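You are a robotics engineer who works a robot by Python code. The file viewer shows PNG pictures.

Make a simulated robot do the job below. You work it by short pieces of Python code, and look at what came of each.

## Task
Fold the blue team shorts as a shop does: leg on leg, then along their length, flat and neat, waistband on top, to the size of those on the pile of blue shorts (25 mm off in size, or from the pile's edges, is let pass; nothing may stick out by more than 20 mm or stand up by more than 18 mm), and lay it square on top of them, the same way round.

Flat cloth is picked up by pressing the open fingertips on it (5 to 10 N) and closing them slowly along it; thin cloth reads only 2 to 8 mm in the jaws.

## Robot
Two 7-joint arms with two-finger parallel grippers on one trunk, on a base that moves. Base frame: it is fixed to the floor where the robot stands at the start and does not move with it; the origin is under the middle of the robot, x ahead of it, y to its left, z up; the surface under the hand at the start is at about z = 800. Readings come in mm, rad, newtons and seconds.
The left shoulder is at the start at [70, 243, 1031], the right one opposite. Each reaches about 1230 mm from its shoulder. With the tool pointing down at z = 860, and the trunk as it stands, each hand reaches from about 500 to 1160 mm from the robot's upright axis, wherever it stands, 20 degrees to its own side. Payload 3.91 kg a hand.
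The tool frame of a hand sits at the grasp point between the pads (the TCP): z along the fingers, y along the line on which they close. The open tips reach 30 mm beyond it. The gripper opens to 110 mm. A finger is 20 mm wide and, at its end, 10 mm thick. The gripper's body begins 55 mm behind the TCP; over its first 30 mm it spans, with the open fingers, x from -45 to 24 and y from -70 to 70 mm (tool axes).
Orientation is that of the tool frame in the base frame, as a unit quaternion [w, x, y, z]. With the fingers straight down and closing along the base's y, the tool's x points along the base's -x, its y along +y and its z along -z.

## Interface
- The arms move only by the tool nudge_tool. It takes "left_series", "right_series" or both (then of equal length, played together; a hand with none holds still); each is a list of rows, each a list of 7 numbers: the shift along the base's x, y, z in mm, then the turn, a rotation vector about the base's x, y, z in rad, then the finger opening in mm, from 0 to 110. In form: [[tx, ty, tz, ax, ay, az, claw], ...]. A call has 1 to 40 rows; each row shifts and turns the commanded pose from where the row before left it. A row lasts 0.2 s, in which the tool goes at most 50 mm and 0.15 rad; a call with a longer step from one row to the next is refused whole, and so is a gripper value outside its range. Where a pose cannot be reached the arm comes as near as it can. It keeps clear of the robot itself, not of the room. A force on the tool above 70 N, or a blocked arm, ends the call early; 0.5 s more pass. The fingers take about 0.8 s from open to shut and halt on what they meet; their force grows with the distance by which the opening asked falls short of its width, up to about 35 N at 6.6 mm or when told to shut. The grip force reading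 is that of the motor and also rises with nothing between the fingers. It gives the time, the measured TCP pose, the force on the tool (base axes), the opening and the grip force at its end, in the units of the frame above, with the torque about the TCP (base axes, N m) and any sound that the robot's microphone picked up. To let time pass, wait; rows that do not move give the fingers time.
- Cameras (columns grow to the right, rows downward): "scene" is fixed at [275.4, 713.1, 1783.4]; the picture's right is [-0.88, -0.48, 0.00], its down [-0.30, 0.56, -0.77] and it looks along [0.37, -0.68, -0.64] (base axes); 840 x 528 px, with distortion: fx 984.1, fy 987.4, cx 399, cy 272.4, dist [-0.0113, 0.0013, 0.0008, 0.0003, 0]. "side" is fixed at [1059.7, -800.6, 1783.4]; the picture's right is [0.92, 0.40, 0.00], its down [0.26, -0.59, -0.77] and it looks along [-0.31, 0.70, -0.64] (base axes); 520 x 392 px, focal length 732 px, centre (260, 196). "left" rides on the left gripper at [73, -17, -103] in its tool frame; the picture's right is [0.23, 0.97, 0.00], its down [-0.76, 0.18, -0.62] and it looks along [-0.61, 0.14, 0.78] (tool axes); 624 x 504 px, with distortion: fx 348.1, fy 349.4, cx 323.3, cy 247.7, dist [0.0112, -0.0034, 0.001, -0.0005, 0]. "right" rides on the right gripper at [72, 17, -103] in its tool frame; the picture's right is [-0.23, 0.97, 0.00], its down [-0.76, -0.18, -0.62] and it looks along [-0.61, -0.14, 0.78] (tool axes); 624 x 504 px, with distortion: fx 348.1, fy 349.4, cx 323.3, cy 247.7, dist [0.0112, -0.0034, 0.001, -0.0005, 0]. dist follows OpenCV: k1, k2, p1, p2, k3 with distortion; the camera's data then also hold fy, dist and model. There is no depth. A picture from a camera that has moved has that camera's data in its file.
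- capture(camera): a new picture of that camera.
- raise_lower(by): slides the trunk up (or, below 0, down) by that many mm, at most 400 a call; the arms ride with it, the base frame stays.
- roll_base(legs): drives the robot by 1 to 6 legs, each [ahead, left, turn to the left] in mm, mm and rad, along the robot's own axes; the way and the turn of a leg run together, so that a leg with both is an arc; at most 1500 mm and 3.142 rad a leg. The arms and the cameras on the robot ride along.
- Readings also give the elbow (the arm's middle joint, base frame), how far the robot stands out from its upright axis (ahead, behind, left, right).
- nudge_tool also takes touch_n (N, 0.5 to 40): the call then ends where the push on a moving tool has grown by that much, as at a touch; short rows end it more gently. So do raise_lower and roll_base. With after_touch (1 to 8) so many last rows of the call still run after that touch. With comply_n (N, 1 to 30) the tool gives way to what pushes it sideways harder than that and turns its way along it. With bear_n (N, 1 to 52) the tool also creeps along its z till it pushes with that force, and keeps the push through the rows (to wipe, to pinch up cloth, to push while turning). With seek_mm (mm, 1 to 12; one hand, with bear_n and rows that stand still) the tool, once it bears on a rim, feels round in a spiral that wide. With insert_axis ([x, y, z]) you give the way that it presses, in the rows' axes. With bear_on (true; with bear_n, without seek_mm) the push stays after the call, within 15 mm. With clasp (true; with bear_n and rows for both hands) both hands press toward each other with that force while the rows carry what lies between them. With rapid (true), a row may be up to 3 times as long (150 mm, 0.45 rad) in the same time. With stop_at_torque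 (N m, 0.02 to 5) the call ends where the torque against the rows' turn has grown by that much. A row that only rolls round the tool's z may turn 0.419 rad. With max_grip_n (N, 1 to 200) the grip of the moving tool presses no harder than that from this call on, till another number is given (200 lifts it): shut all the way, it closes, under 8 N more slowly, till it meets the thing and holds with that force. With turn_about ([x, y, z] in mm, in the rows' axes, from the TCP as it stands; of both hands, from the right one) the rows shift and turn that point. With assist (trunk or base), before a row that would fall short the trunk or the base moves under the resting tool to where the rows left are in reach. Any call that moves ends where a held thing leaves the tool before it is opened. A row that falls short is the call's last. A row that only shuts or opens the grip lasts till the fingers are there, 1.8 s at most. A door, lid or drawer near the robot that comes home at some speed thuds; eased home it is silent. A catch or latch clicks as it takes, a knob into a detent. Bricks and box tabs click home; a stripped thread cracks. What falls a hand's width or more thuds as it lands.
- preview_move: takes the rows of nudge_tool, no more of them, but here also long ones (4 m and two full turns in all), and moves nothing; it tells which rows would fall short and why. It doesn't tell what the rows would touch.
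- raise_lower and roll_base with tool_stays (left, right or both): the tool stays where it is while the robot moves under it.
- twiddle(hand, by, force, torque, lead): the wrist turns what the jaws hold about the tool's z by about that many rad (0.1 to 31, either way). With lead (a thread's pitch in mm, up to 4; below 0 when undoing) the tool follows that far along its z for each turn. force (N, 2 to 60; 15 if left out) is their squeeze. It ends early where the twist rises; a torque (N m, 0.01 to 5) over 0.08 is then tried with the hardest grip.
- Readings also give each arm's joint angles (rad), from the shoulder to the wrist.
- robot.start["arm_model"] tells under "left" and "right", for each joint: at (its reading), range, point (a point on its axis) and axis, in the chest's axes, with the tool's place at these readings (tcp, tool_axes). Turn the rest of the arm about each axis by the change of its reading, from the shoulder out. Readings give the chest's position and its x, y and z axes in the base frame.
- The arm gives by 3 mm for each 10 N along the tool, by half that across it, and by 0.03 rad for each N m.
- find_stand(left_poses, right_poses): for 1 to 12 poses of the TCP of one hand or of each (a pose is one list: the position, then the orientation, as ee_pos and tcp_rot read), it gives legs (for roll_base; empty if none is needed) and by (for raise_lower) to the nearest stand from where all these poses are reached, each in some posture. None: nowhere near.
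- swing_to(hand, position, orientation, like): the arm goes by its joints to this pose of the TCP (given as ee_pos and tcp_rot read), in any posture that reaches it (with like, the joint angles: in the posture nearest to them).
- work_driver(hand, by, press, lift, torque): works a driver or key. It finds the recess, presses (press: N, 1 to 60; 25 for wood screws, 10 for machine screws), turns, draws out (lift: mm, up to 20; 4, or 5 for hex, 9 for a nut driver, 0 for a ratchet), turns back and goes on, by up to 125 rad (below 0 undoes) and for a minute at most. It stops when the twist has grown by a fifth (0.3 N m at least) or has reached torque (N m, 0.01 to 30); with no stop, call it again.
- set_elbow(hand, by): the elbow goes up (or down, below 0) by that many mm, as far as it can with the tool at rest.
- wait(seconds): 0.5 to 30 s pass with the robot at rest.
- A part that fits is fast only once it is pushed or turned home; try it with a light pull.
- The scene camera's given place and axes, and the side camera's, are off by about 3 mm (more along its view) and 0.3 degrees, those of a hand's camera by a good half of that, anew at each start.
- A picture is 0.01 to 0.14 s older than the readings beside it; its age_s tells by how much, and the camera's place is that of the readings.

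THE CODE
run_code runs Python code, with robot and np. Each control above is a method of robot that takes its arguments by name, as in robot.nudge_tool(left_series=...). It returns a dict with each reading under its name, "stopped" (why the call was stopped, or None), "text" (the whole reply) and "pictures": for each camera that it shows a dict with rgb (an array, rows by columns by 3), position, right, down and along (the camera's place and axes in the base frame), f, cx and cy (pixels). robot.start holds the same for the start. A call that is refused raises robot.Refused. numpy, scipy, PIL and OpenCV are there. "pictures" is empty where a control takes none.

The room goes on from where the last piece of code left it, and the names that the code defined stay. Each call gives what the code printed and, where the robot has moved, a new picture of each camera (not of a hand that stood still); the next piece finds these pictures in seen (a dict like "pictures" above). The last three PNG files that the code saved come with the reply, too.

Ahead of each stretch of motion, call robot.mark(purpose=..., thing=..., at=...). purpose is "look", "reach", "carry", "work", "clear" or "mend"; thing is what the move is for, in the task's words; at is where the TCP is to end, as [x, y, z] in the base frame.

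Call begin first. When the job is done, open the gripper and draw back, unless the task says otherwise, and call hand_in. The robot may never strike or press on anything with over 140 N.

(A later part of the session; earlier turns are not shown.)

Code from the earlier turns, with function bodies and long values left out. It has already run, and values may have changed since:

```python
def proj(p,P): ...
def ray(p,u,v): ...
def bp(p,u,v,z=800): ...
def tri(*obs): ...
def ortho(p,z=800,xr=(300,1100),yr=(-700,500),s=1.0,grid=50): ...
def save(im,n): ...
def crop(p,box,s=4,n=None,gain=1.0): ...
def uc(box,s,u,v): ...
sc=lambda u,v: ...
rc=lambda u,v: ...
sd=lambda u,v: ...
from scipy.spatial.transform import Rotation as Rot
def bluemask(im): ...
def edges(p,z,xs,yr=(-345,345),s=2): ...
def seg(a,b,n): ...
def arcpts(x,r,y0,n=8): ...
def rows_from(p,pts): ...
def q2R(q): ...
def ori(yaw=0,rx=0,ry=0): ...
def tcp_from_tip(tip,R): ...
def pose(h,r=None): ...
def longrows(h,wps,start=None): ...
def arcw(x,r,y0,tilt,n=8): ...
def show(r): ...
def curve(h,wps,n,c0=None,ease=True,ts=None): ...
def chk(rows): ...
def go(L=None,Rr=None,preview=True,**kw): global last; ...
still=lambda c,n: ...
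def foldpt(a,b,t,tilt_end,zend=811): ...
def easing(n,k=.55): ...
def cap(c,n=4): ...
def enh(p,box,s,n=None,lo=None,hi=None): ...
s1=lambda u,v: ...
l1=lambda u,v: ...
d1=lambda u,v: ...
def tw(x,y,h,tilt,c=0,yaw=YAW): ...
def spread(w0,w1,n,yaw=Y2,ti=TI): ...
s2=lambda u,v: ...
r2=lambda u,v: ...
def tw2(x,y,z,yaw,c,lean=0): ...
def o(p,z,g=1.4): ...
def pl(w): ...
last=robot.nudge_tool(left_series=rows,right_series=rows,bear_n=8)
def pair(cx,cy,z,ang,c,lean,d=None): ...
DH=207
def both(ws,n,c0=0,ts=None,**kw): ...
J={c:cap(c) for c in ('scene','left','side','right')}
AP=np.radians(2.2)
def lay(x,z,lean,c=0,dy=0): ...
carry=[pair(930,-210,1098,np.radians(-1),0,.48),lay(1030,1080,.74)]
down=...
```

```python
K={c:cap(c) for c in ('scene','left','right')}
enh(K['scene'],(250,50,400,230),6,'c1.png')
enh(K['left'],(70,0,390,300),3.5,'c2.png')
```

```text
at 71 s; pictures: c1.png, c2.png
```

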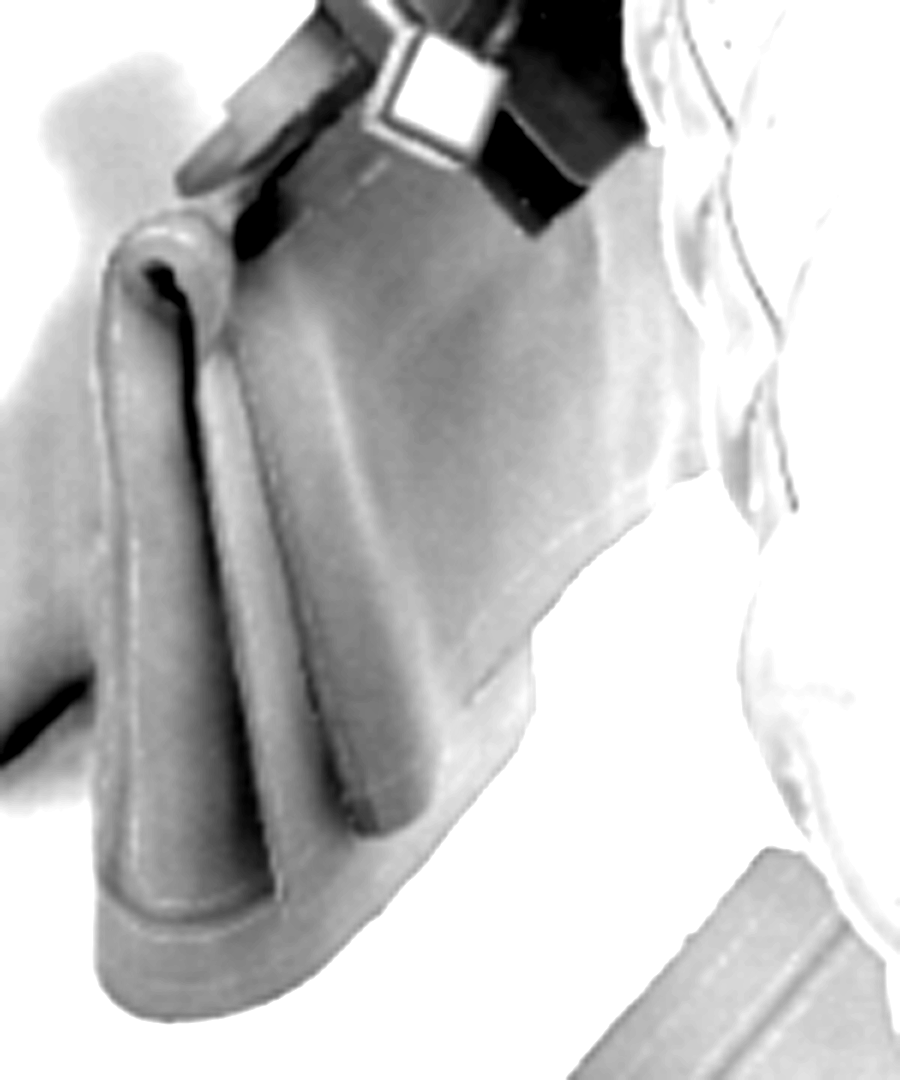

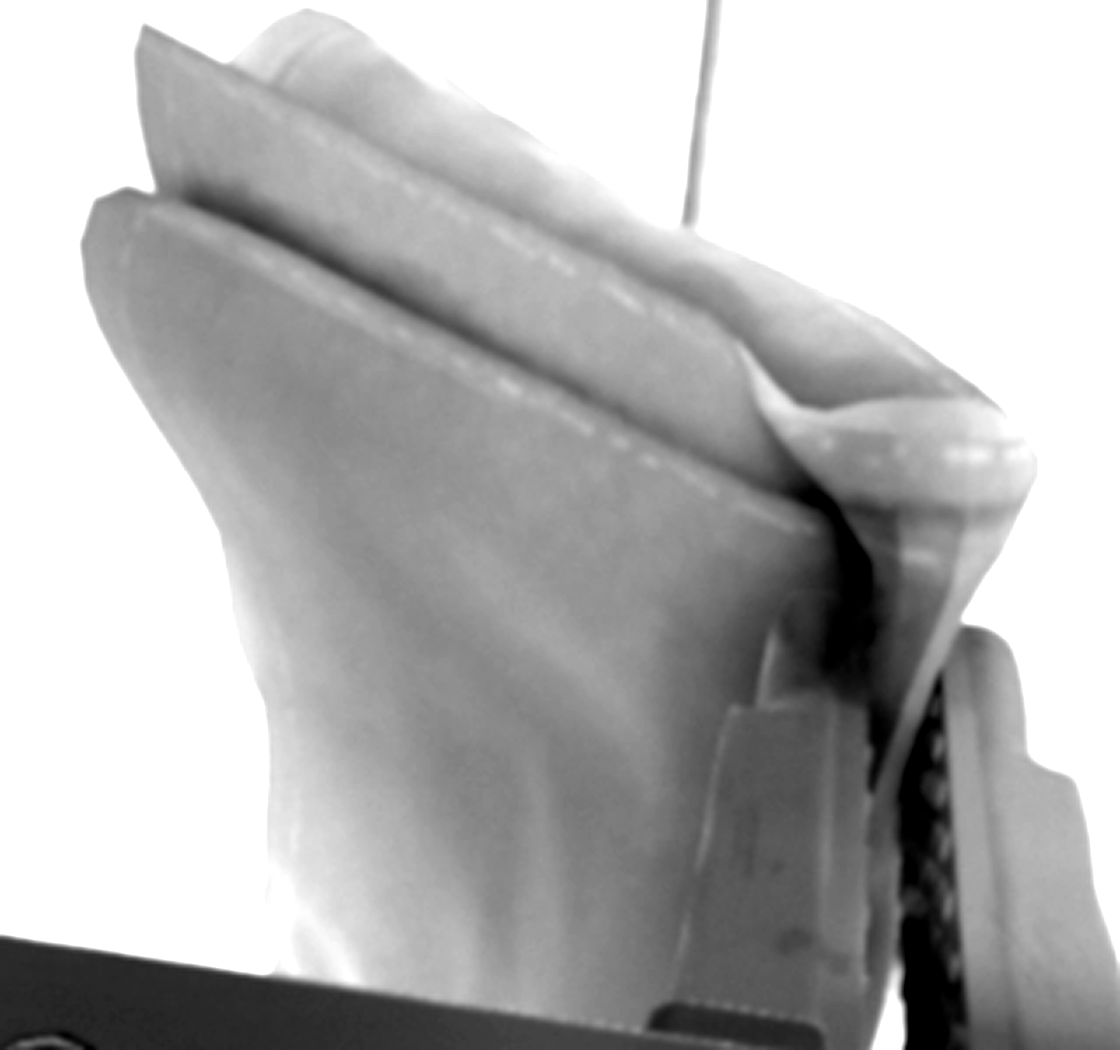

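```python
s3=lambda u,v:(K['scene'],*uc((250,50),6,u,v)); l3=lambda u,v:(K['left'],*uc((70,0),3.5,u,v))
print('inner leg hem',tri(s3(278,897),l3(145,25)))
print('outer leg hem',tri(s3(358,832),l3(128,188)))
print('waist spine',tri(s3(110,1000),l3(305,10)))
print('fold spine',tri(s3(165,240),l3(970,420)))
for z in (880,900,920): print(z,bp(K['right'],152,190,z).round())
```

```text
inner leg hem (array([1017.03796918, -318.89601978,  889.33600876]), [array([1.4, 0.2]), array([ 3.3, -1. ])])
outer leg hem (array([1008.36999769, -343.73368301,  897.86600961]), [array([0.9, 0. ]), array([ 2.1, -0.9])])
waist spine (array([1070.91869748, -318.38848128,  835.99233709]), [array([3.4, 1. ]), array([ 7.1, -1.5])])
fold spine (array([1031.817444  , -311.41163321, 1082.18598239]), [array([ 0. , -0.1]), array([-0.3, -0.1])])
880 [1010. -585.  880.]
900 [1007. -578.  900.]
920 [1003. -571.  920.]
at 71 s; pictures: none, as the robot has not moved
```

```python
ws=[lay(1008,1035,.74,0,2),lay(975,1010,.75,0,3),lay(935,998,.77,0,3),lay(868,984,.8,0,3)]
r=both(ws,13)
```

```text
{'left_series': (np.float64(19.9), np.float64(0.009)), 'right_series': (np.float64(19.9), np.float64(0.009))}
left [845.2, -340.2, 1005.5] [ 0.628 -0.614 -1.443] F [0.4, -0.8, -0.6] w 6.7 g 21.5
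right [854.7, -548.0, 1005.3] [ 0.63  -0.608 -1.441] F [0.0, 0.0, -1.4] w 7.9 g 27.6
t 74.1 stopped None base [3.0, 0.7, -0.0] chest [9.7, -6.4, 1030.1]
at 74 s; pictures: scene, right, left, side
```

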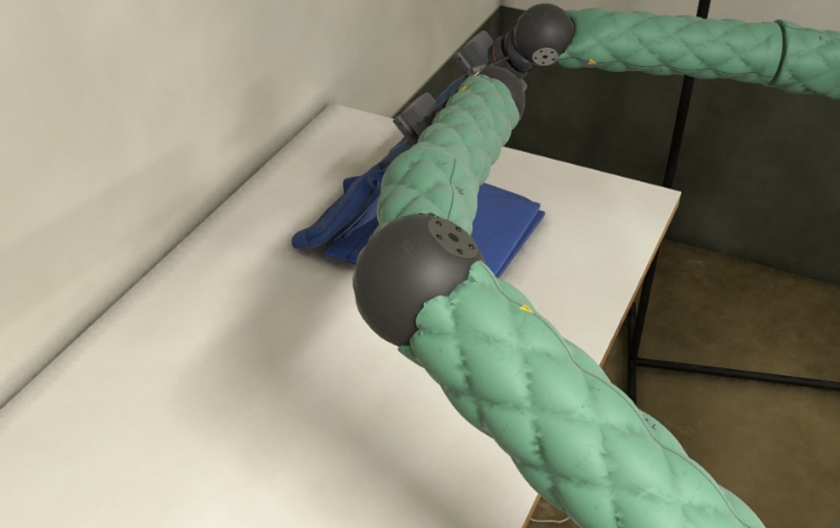

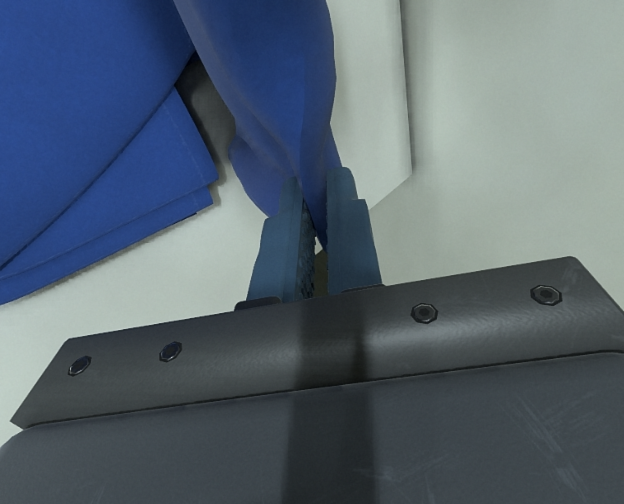

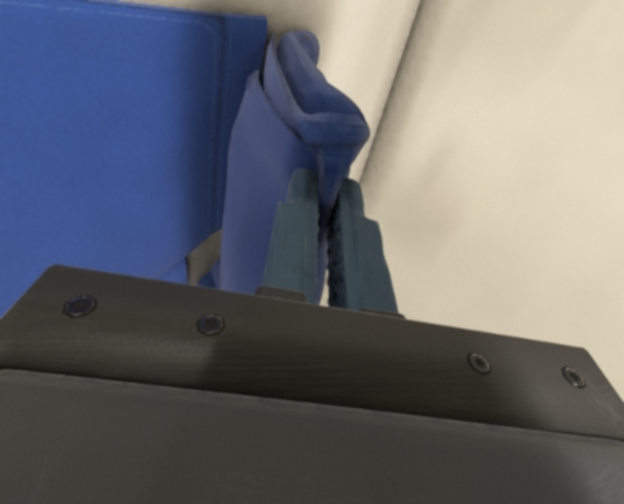

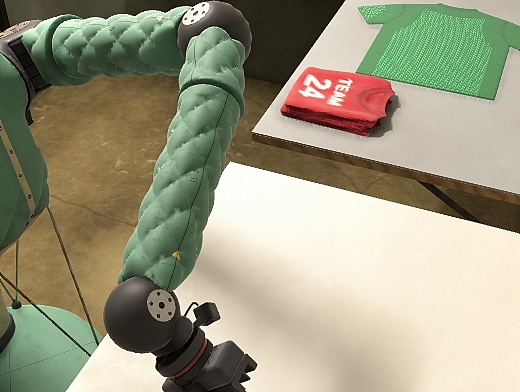

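```python
M={c:cap(c) for c in ('scene','left','right')}
enh(M['scene'],(280,130,420,280),7,'c1.png')
enh(M['left'],(160,0,390,300),3.5,'c2.png')
enh(M['right'],(100,0,400,300),3.5,'c3.png')
for n,X in [('A',[963.4,-304.6,814.8]),('B',[970.2,-489.9,817]),('C',[905.3,-588.4,815.9]),('D',[892.7,-607.9,812.1])]:
    print(n,[proj(M[c],X).round() for c in ('scene','left','right')])
```

```text
A [array([324., 252.]), array([264.,  17.]), array([  96., -430.])]
B [array([378., 190.]), array([244., 215.]), array([243.,  24.])]
C [array([437., 173.]), array([185., 300.]), array([220., 177.])]
D [array([449., 171.]), array([173., 314.]), array([214., 203.])]
at 74 s; pictures: c1.png, c2.png, c3.png
```

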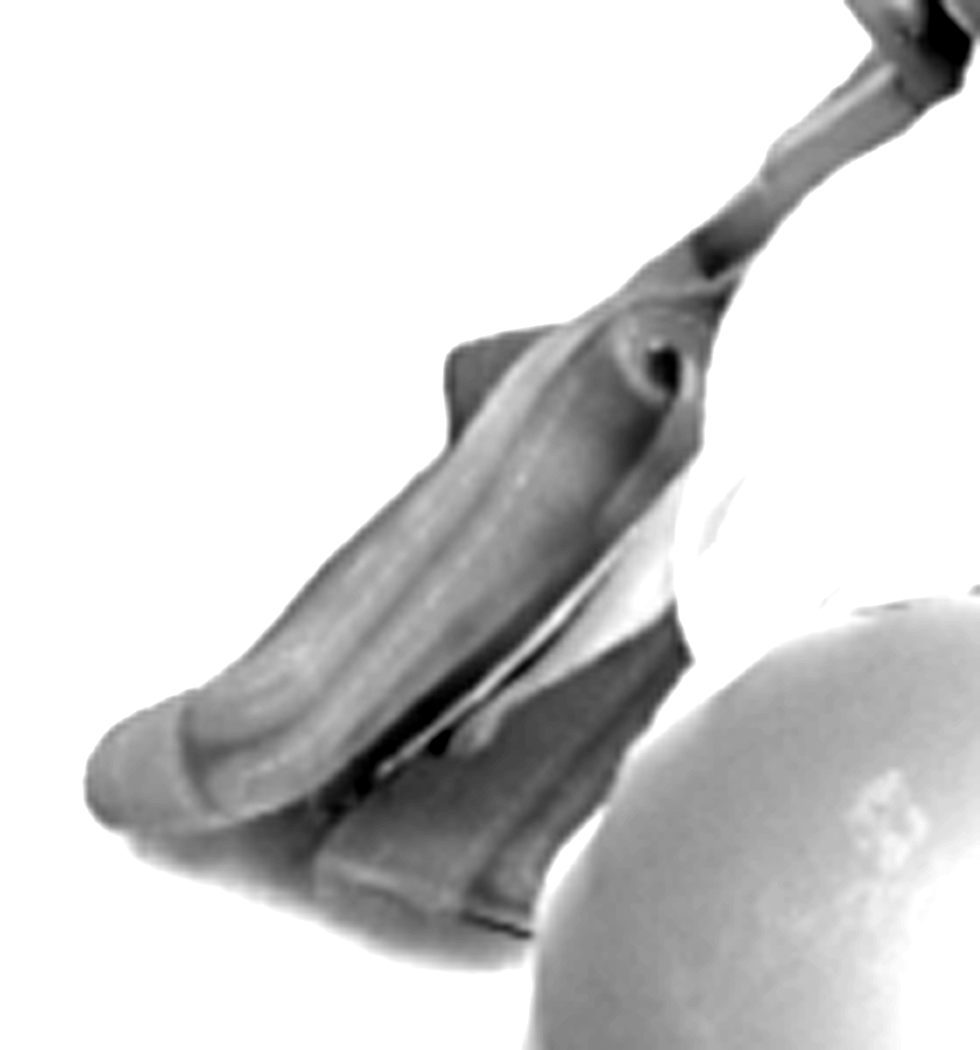

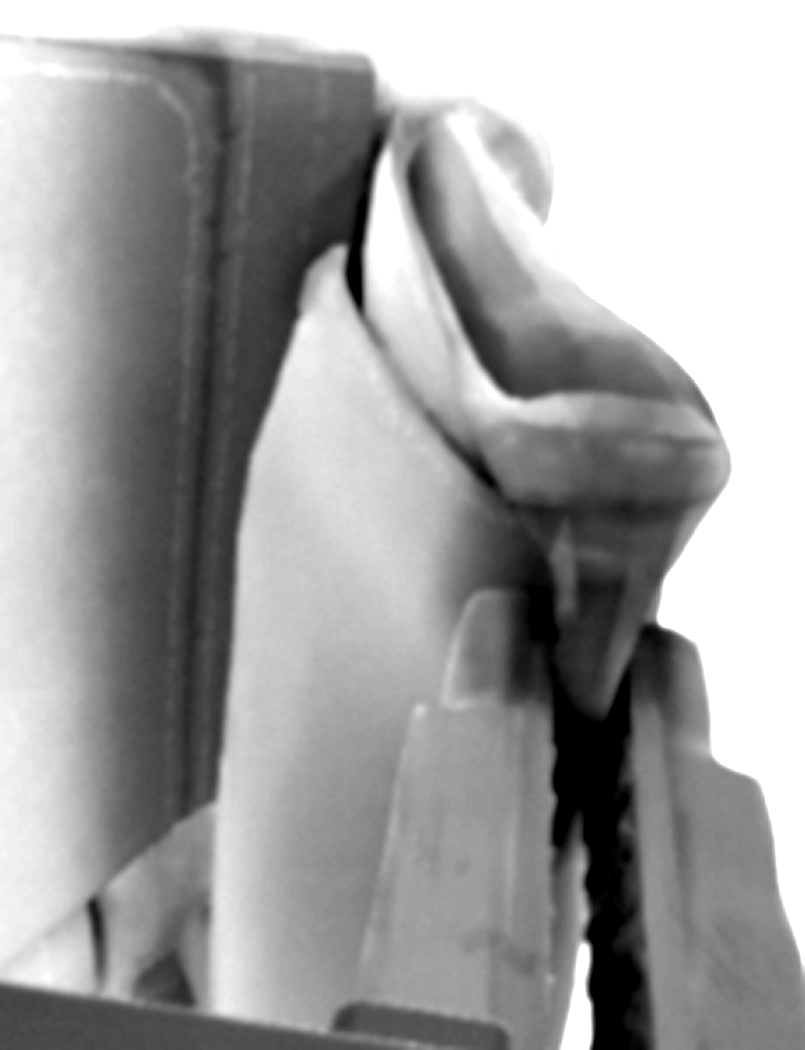

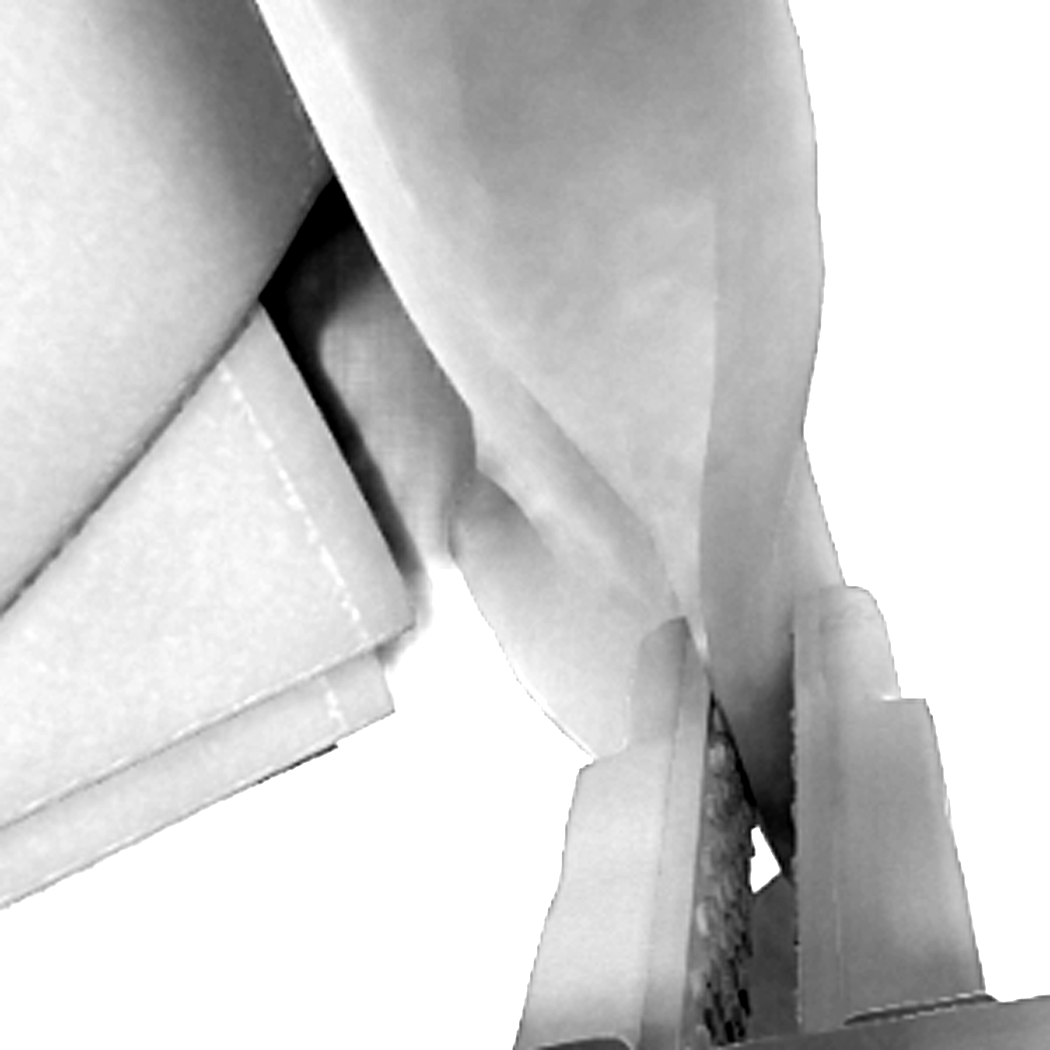

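```python
ws=[lay(815,976,.83,0,3),lay(774,934,.89,0,3),lay(745,884,.95,0,3)]
r=both(ws,12)
```

```text
{'left_series': (np.float64(19.7), np.float64(0.018)), 'right_series': (np.float64(19.7), np.float64(0.018))}
left [720.9, -343.8, 901.4] [ 0.755 -0.723 -1.404] F [0.8, -0.5, 0.3] w 6.7 g 21.3
right [728.1, -550.6, 901.7] [ 0.755 -0.723 -1.404] F [0.3, -0.3, -1.0] w 7.8 g 27.5
t 77.2 stopped None base [3.0, 0.7, -0.0] chest [8.1, -6.7, 1029.0]
at 78 s; pictures: scene, right, left, side
```

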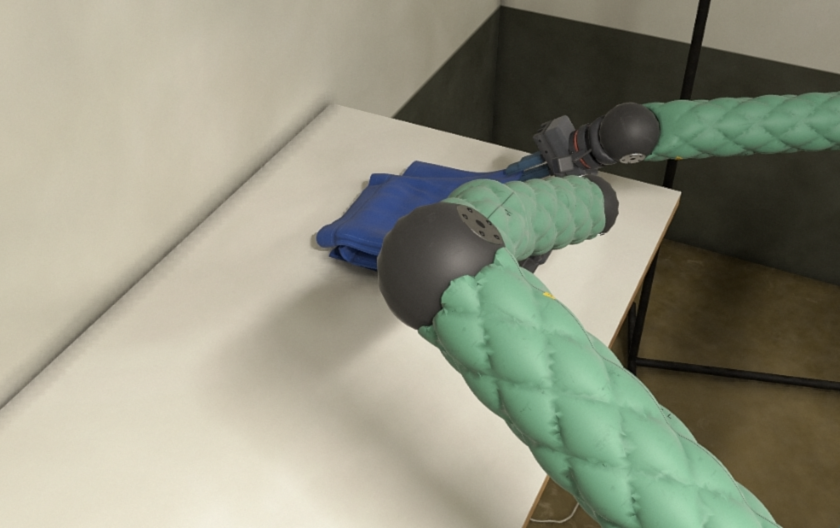

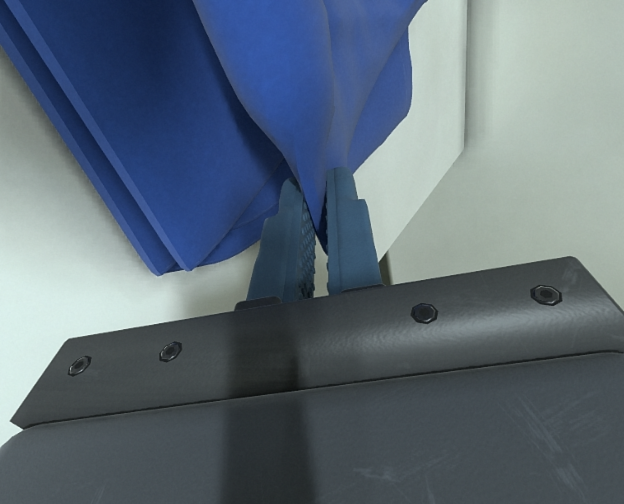

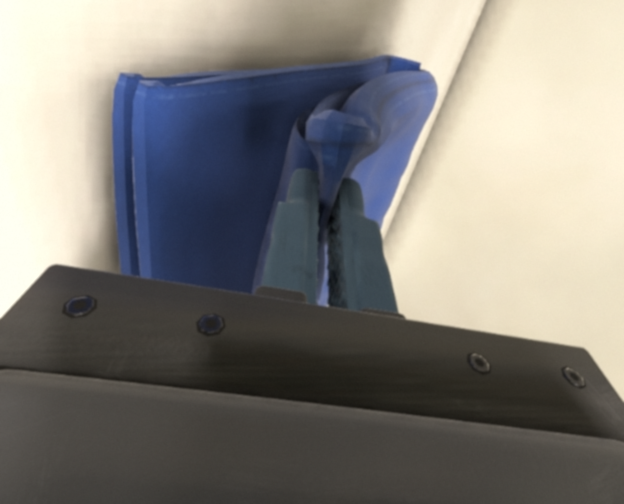

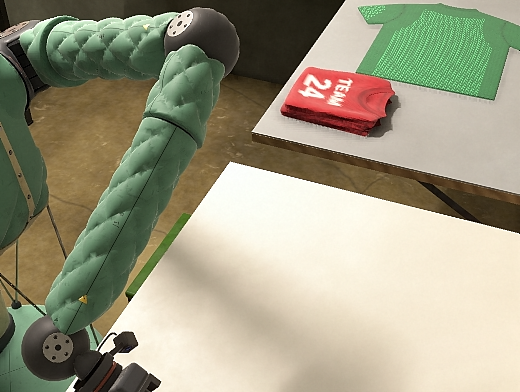

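```python
N={c:cap(c) for c in ('scene','left','right')}
enh(N['scene'],(300,140,500,285),6,'c1.png')
enh(N['left'],(100,40,460,300),3.5,'c2.png')
enh(N['right'],(0,0,460,300),3,'c3.png')
for n,X in [('A',[963.4,-304.6,814.8]),('B',[970.2,-489.9,817]),('C',[905.3,-588.4,815.9]),('D',[892.7,-607.9,812.1]),('E',[709.9,-579.5,822.9])]:
    print(n,[proj(N[c],X).round() for c in ('scene','left','right')])
```

```text
A [array([324., 252.]), array([407.,  55.]), array([ 356., -469.])]
B [array([378., 190.]), array([352., 223.]), array([398., -18.])]
C [array([437., 173.]), array([302., 305.]), array([372., 134.])]
D [array([449., 171.]), array([290., 319.]), array([364., 162.])]
E [array([539., 203.]), array([164., 424.]), array([194., 269.])]
at 78 s; pictures: c1.png, c2.png, c3.png
```

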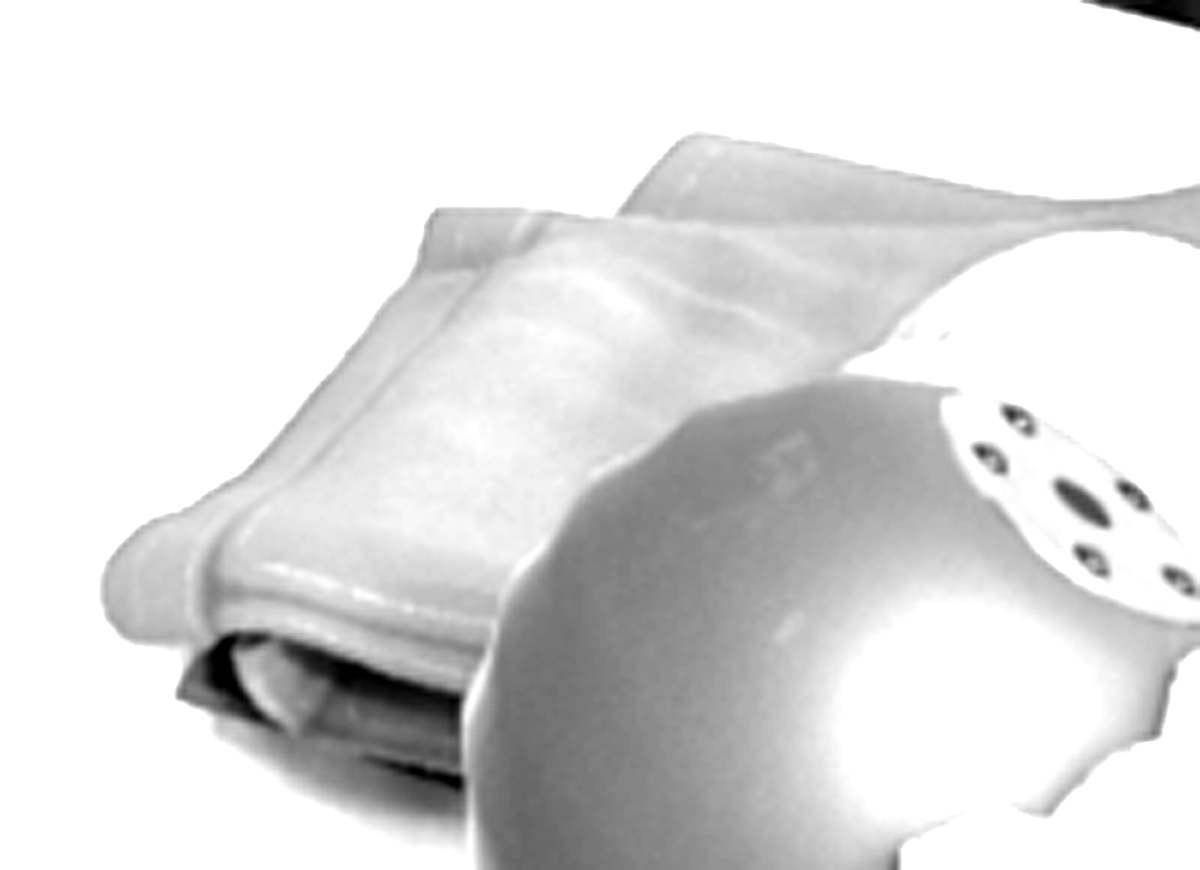

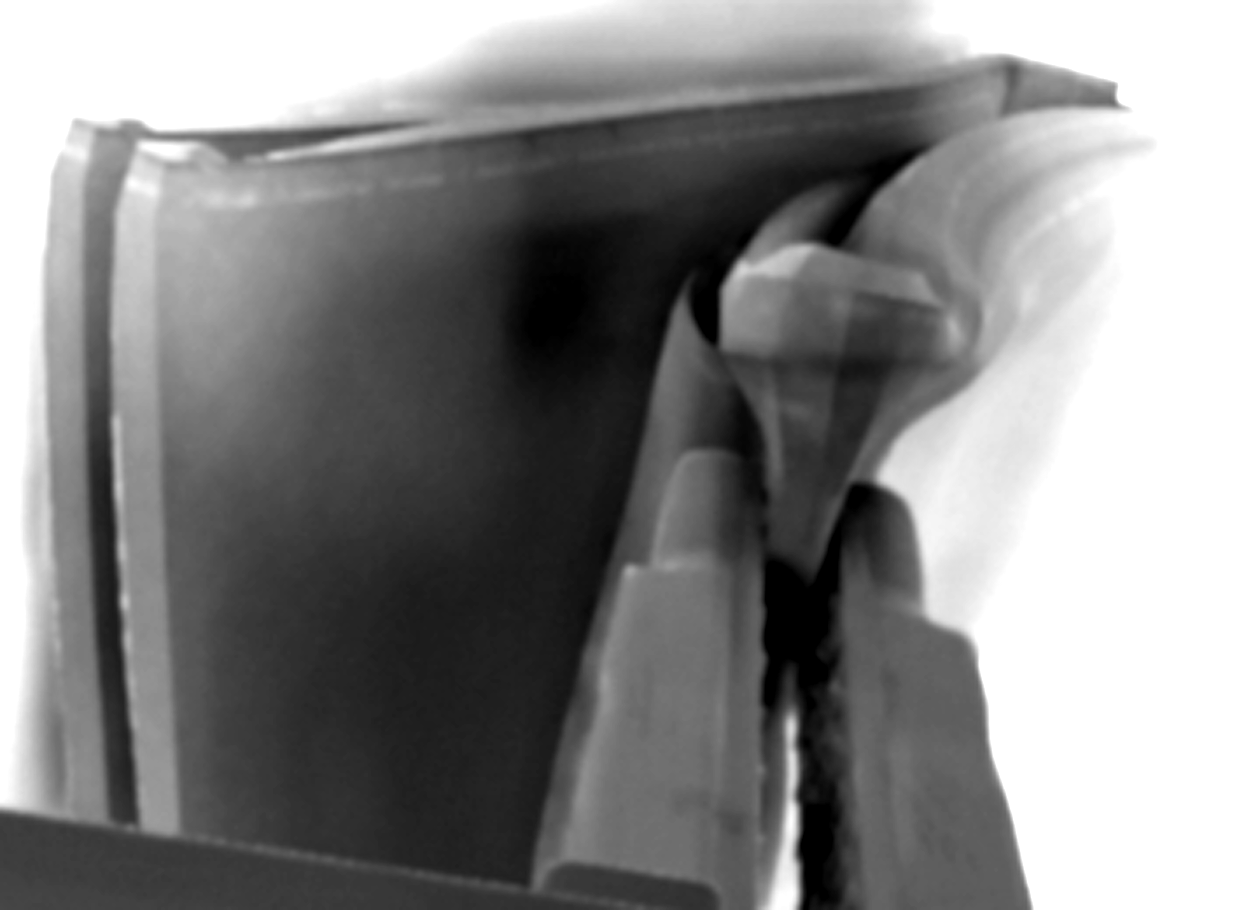

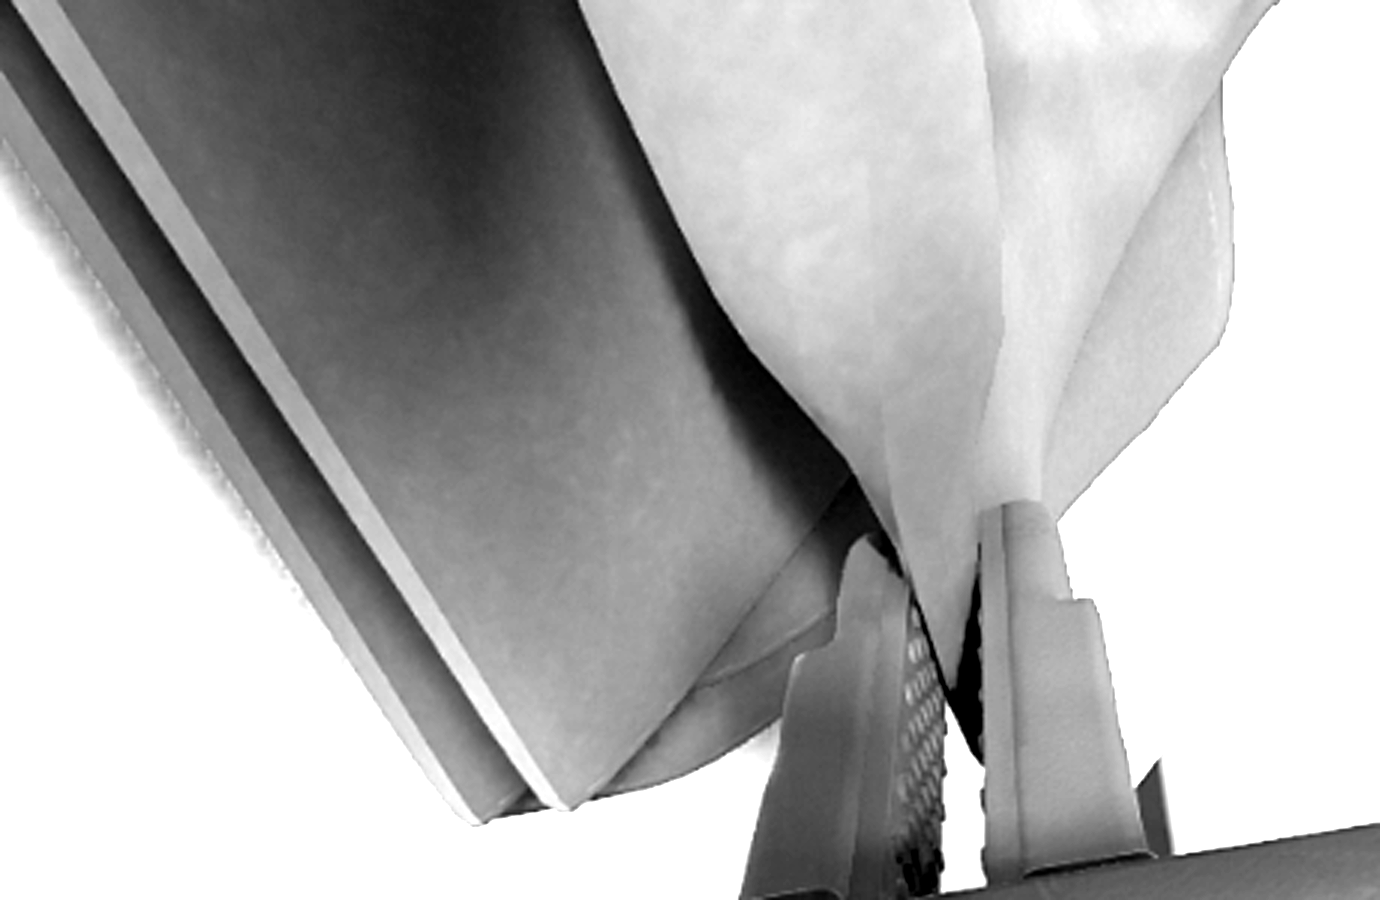

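```python
s4=lambda u,v:(N['scene'],*uc((300,140),6,u,v)); l4=lambda u,v:(N['left'],*uc((100,40),3.5,u,v)); r4=lambda u,v:(N['right'],*uc((0,0),3,u,v))
print('pile band corner',tri(s4(236,652),l4(1117,86)))
print('pile band seam',tri(s4(300,735),l4(1005,57)))
print('my hem outer corner',tri(s4(695,135),r4(1220,345)))
print('my waist outer corner',bp(*s4(435,210),830).round(),bp(*s4(435,210),845).round())
print('my waist spine',bp(*s4(105,600),830).round(),bp(*s4(105,600),845).round())
print('lower pile corner',bp(*s4(178,695),806).round())
crop(N['scene'],(305,215,385,280),14,'c1.png',1.8)
```

```text
pile band corner (array([ 933.82353002, -303.92684623,  836.68901736]), [array([ 0.2, -1.6]), array([-1.6, -2.6])])
pile band seam (array([ 915.93623068, -304.68025062,  815.33380966]), [array([ 0.1, -1.5]), array([-1.7, -2.5])])
my hem outer corner (array([ 947.78586918, -586.36710155,  827.13596703]), [array([ 0.1, -0.5]), array([-0.8, -0.4])])
my waist outer corner [ 993. -511.  830.] [ 981. -492.  845.]
my waist spine [ 979. -310.  830.] [ 967. -294.  845.]
lower pile corner [ 957. -310.  806.]
at 78 s; pictures: c1.png
```

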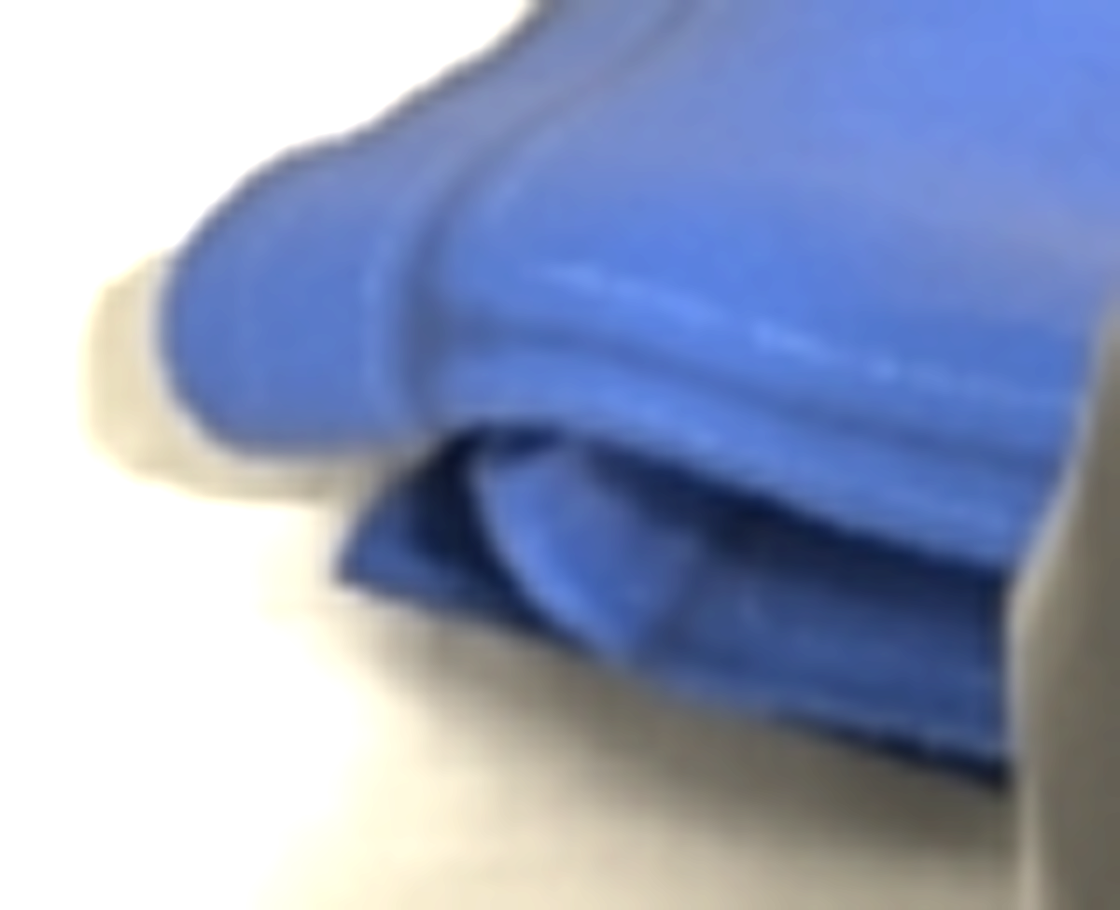

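```python
robot.mark(purpose='mend',thing='pile of blue shorts: unhook my hem from its waistband',at=[965,-340,1105])
ws=[lay(815,930,.87,0,3),lay(905,975,.78,0,3),lay(975,1020,.72,0,3),lay(985,1085,.66,0,3)]
r=both(ws,18)
```

```text
{'left_series': (np.float64(26.3), np.float64(0.021)), 'right_series': (np.float64(26.3), np.float64(0.021))}
left [966.5, -339.7, 1108.5] [ 0.527 -0.505 -1.469] F [0.0, -0.4, -0.8] w 6.6 g 20.9
right [973.7, -545.8, 1108.1] [ 0.527 -0.507 -1.472] F [0.0, 0.0, -1.3] w 7.8 g 26.4
t 81.9 stopped None base [3.0, 0.7, -0.0] chest [11.1, -6.1, 1029.6]
at 82 s; pictures: scene, right, left, side
```

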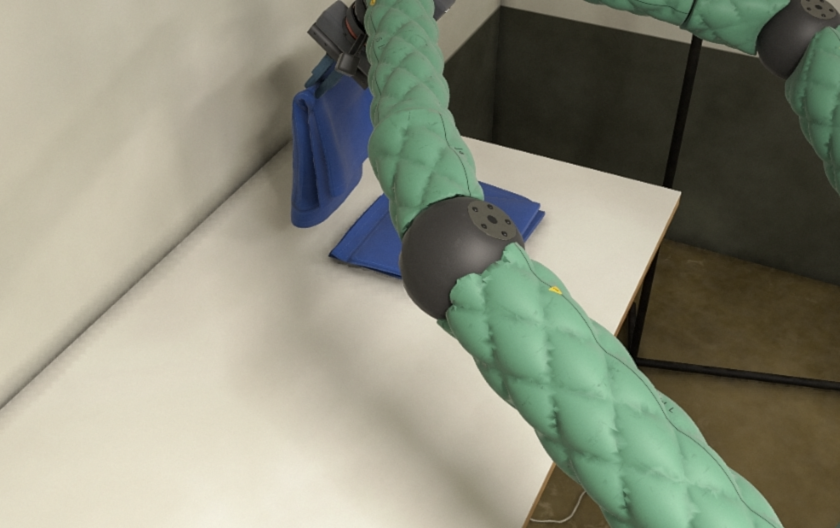

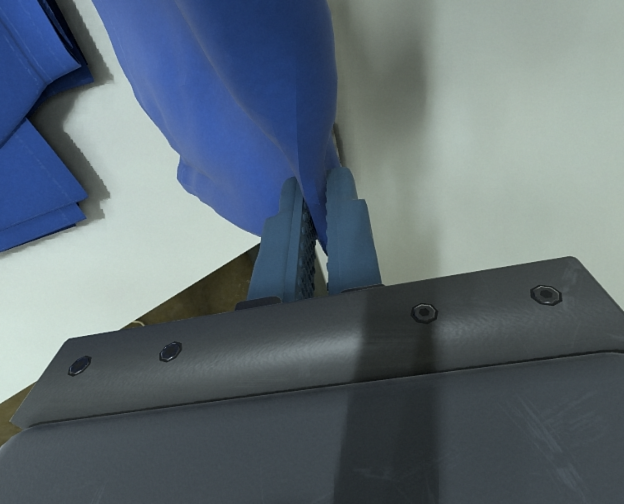

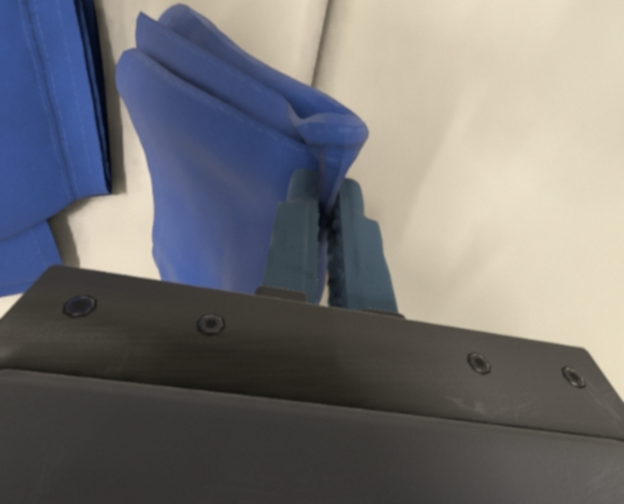

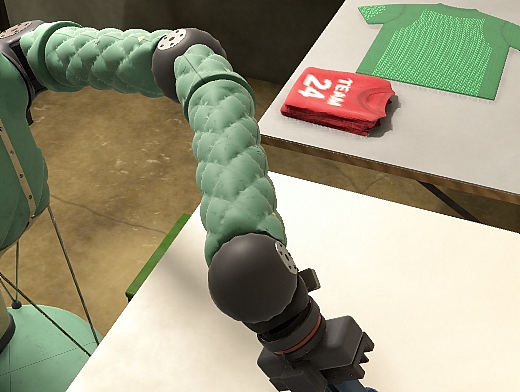

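```python
Q={c:cap(c) for c in ('scene','left','right')}
enh(Q['scene'],(280,80,420,290),5.5,'c1.png')
enh(Q['left'],(0,0,260,300),3.8,'c2.png')
enh(Q['right'],(0,0,280,270),4,'c3.png')
```

```text
at 84 s; pictures: c1.png, c2.png, c3.png
```

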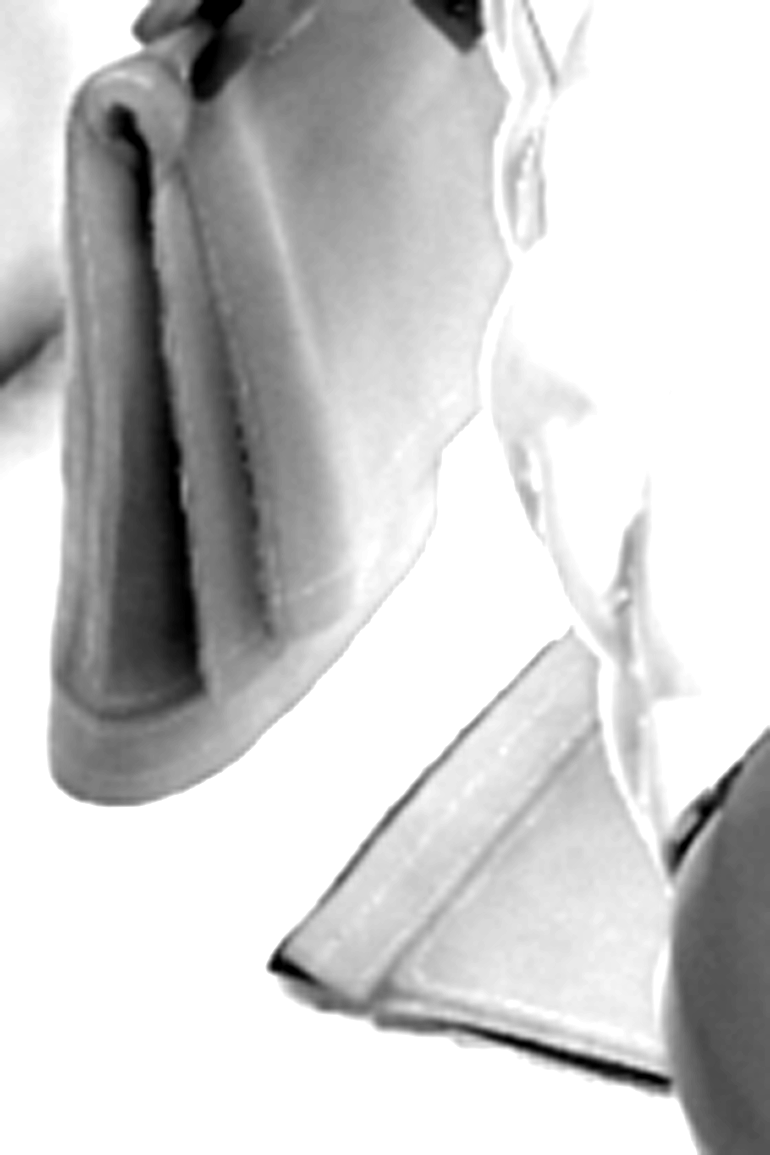

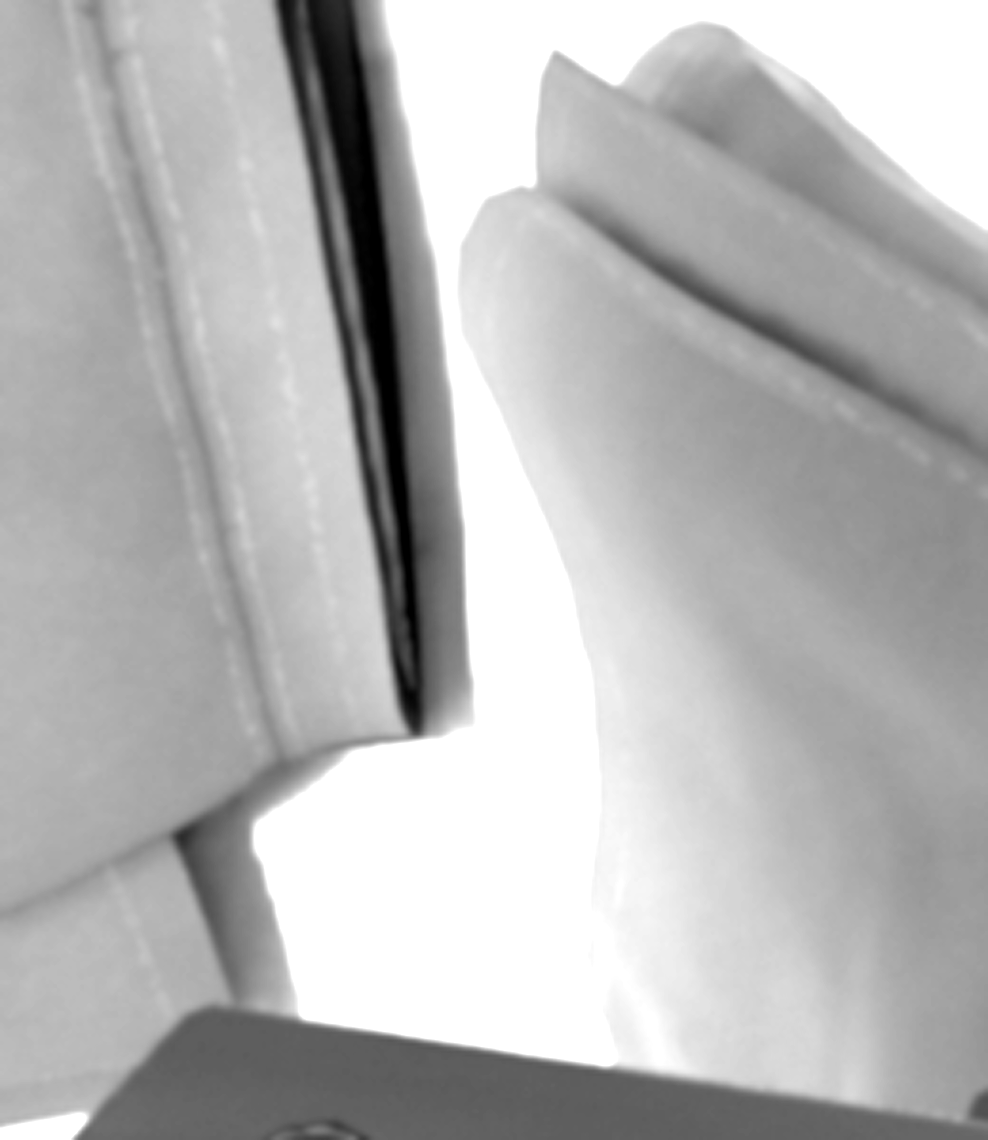

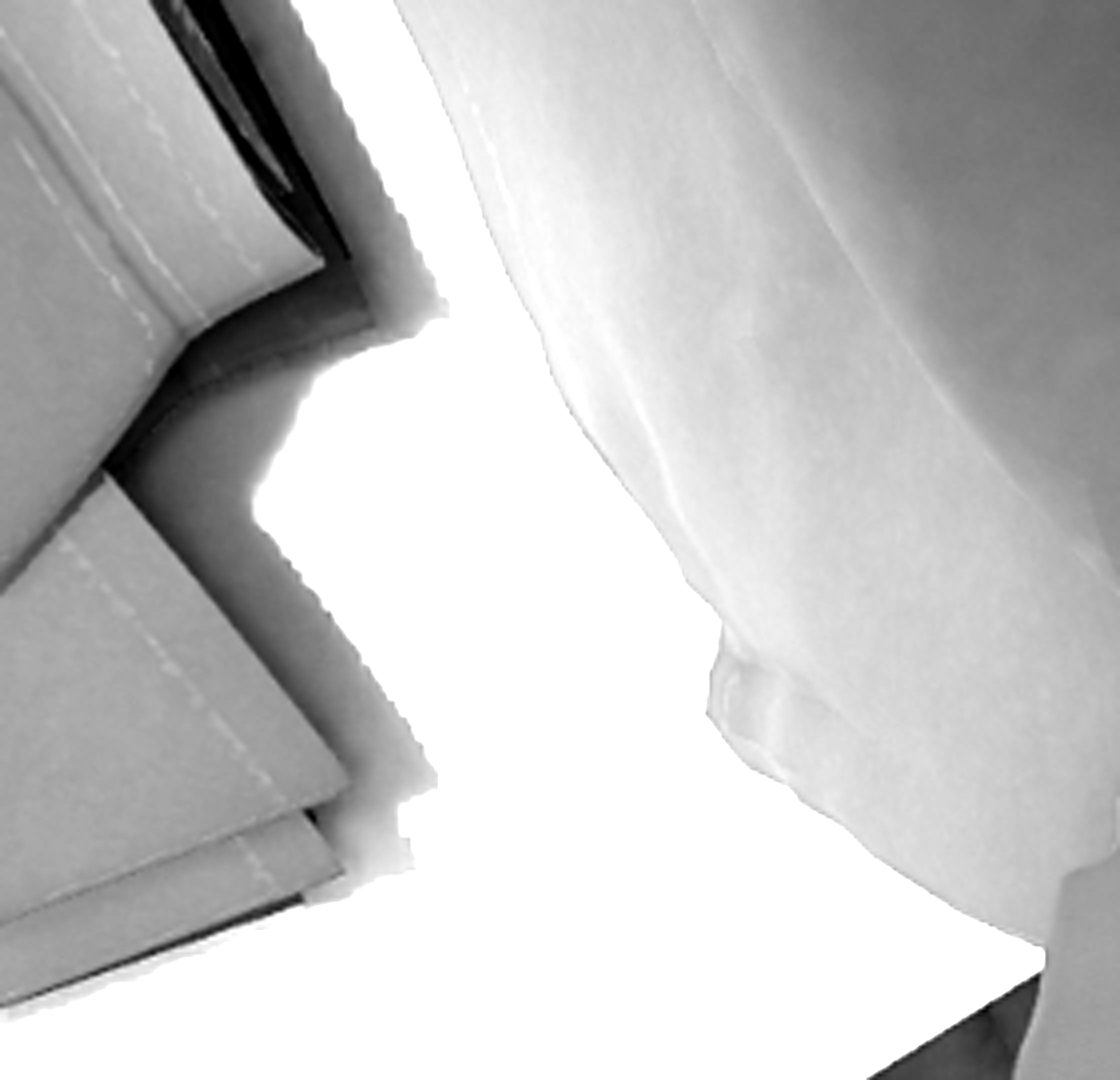

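```python
show(last)
s5=lambda u,v:(Q['scene'],*uc((280,80),5.5,u,v)); l5=lambda u,v:(Q['left'],*uc((0,0),3.8,u,v)); r5=lambda u,v:(Q['right'],*uc((0,0),4,u,v))
print('pile B top',tri(l5(405,732),r5(325,263)))
print('pile B seam',tri(l5(280,760),r5(190,338)))
for z in (815,820,825): print(z,'pile A top',bp(*s5(278,950),z).round(),'seam',bp(*s5(372,1003),z).round(),'B by right',bp(*r5(325,263),z).round(),'B by left',bp(*l5(405,732),z).round())
print('pile lower A',bp(*s5(268,966),806).round(),'lower B',bp(*r5(375,322),806).round())
print('pile C',bp(*r5(348,785),815).round(),'D',bp(*r5(345,873),811).round())
print('inner leg hem',tri(s5(207,700),l5(555,50)))
print('outer leg hem',tri(s5(275,638),l5(520,188)))
print('waist spine',tri(s5(62,790),l5(705,22)))
for z in (890,900,910): print(z,'outer hem corner',bp(*r5(708,712),z).round())
```

```text
left [966.5, -339.7, 1108.5] [ 0.527 -0.505 -1.469] F [0.0, -0.4, -0.8] w 6.6 g 20.9
right [973.7, -545.8, 1108.1] [ 0.527 -0.507 -1.472] F [0.0, 0.0, -1.3] w 7.8 g 26.4
t 81.9 stopped None base [3.0, 0.7, -0.0] chest [11.1, -6.1, 1029.6]
pile B top (array([ 952.52040299, -489.51723338,  828.12873308]), [array([ 1. , -0.2]), array([-1.1,  0.5])])
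pile B seam (array([ 924.388573  , -495.46419347,  825.80994325]), [array([ 0.7, -0.2]), array([-0.8,  0.4])])
815 pile A top [ 954. -308.  815.] seam [ 918. -300.  815.] B by right [ 955. -490.  815.] B by left [ 954. -498.  815.]
820 pile A top [ 950. -303.  820.] seam [ 914. -295.  820.] B by right [ 954. -490.  820.] B by left [ 953. -495.  820.]
825 pile A top [ 947. -298.  825.] seam [ 911. -290.  825.] B by right [ 954. -489.  825.] B by left [ 952. -492.  825.]
pile lower A [ 959. -310.  806.] lower B [ 958. -503.  806.]
pile C [ 902. -588.  815.] D [ 891. -608.  811.]
inner leg hem (array([ 977.45453874, -316.7941326 ,  889.50117789]), [array([0.8, 0.1]), array([ 1.6, -0.5])])
outer leg hem (array([ 966.82134364, -336.75250099,  902.08897045]), [array([0.6, 0. ]), array([ 1.3, -0.5])])
waist spine (array([1024.67835966, -312.95025552,  842.62265028]), [array([2.3, 0.6]), array([ 4.5, -0.9])])
890 outer hem corner [ 971. -581.  890.]
900 outer hem corner [ 970. -577.  900.]
910 outer hem corner [ 968. -574.  910.]
at 84 s; pictures: none, as the robot has not moved
```

```python
robot.mark(purpose='carry',thing='folded blue team shorts, onto the pile of blue shorts',at=[698,-343,856])
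ws=[lay(975,1042,.66,0,4),lay(950,1025,.67,0,4),lay(925,1012,.68,0,4),lay(880,1001,.71,0,4)]
r=both(ws,12)
T1={c:cap(c) for c in ('scene','left','right')}
enh(T1['scene'],(280,130,420,280),7,'c1.png')
enh(T1['left'],(130,0,390,300),3.5,'c2.png')
enh(T1['right'],(60,0,400,300),3.5,'c3.png')
```

```text
{'left_series': (np.float64(17.1), np.float64(0.009)), 'right_series': (np.float64(17.1), np.float64(0.009))}
left [860.5, -339.1, 1023.7] [ 0.56  -0.535 -1.467] F [0.7, -0.7, -0.7] w 6.6 g 21.2
right [869.5, -546.6, 1024.2] [ 0.56  -0.535 -1.464] F [0.2, 0.2, -0.9] w 7.8 g 26.5
t 86.7 stopped None base [3.0, 0.7, -0.0] chest [10.0, -6.3, 1030.5]
at 87 s; pictures: scene, right, left, side, c1.png, c2.png, c3.png
```

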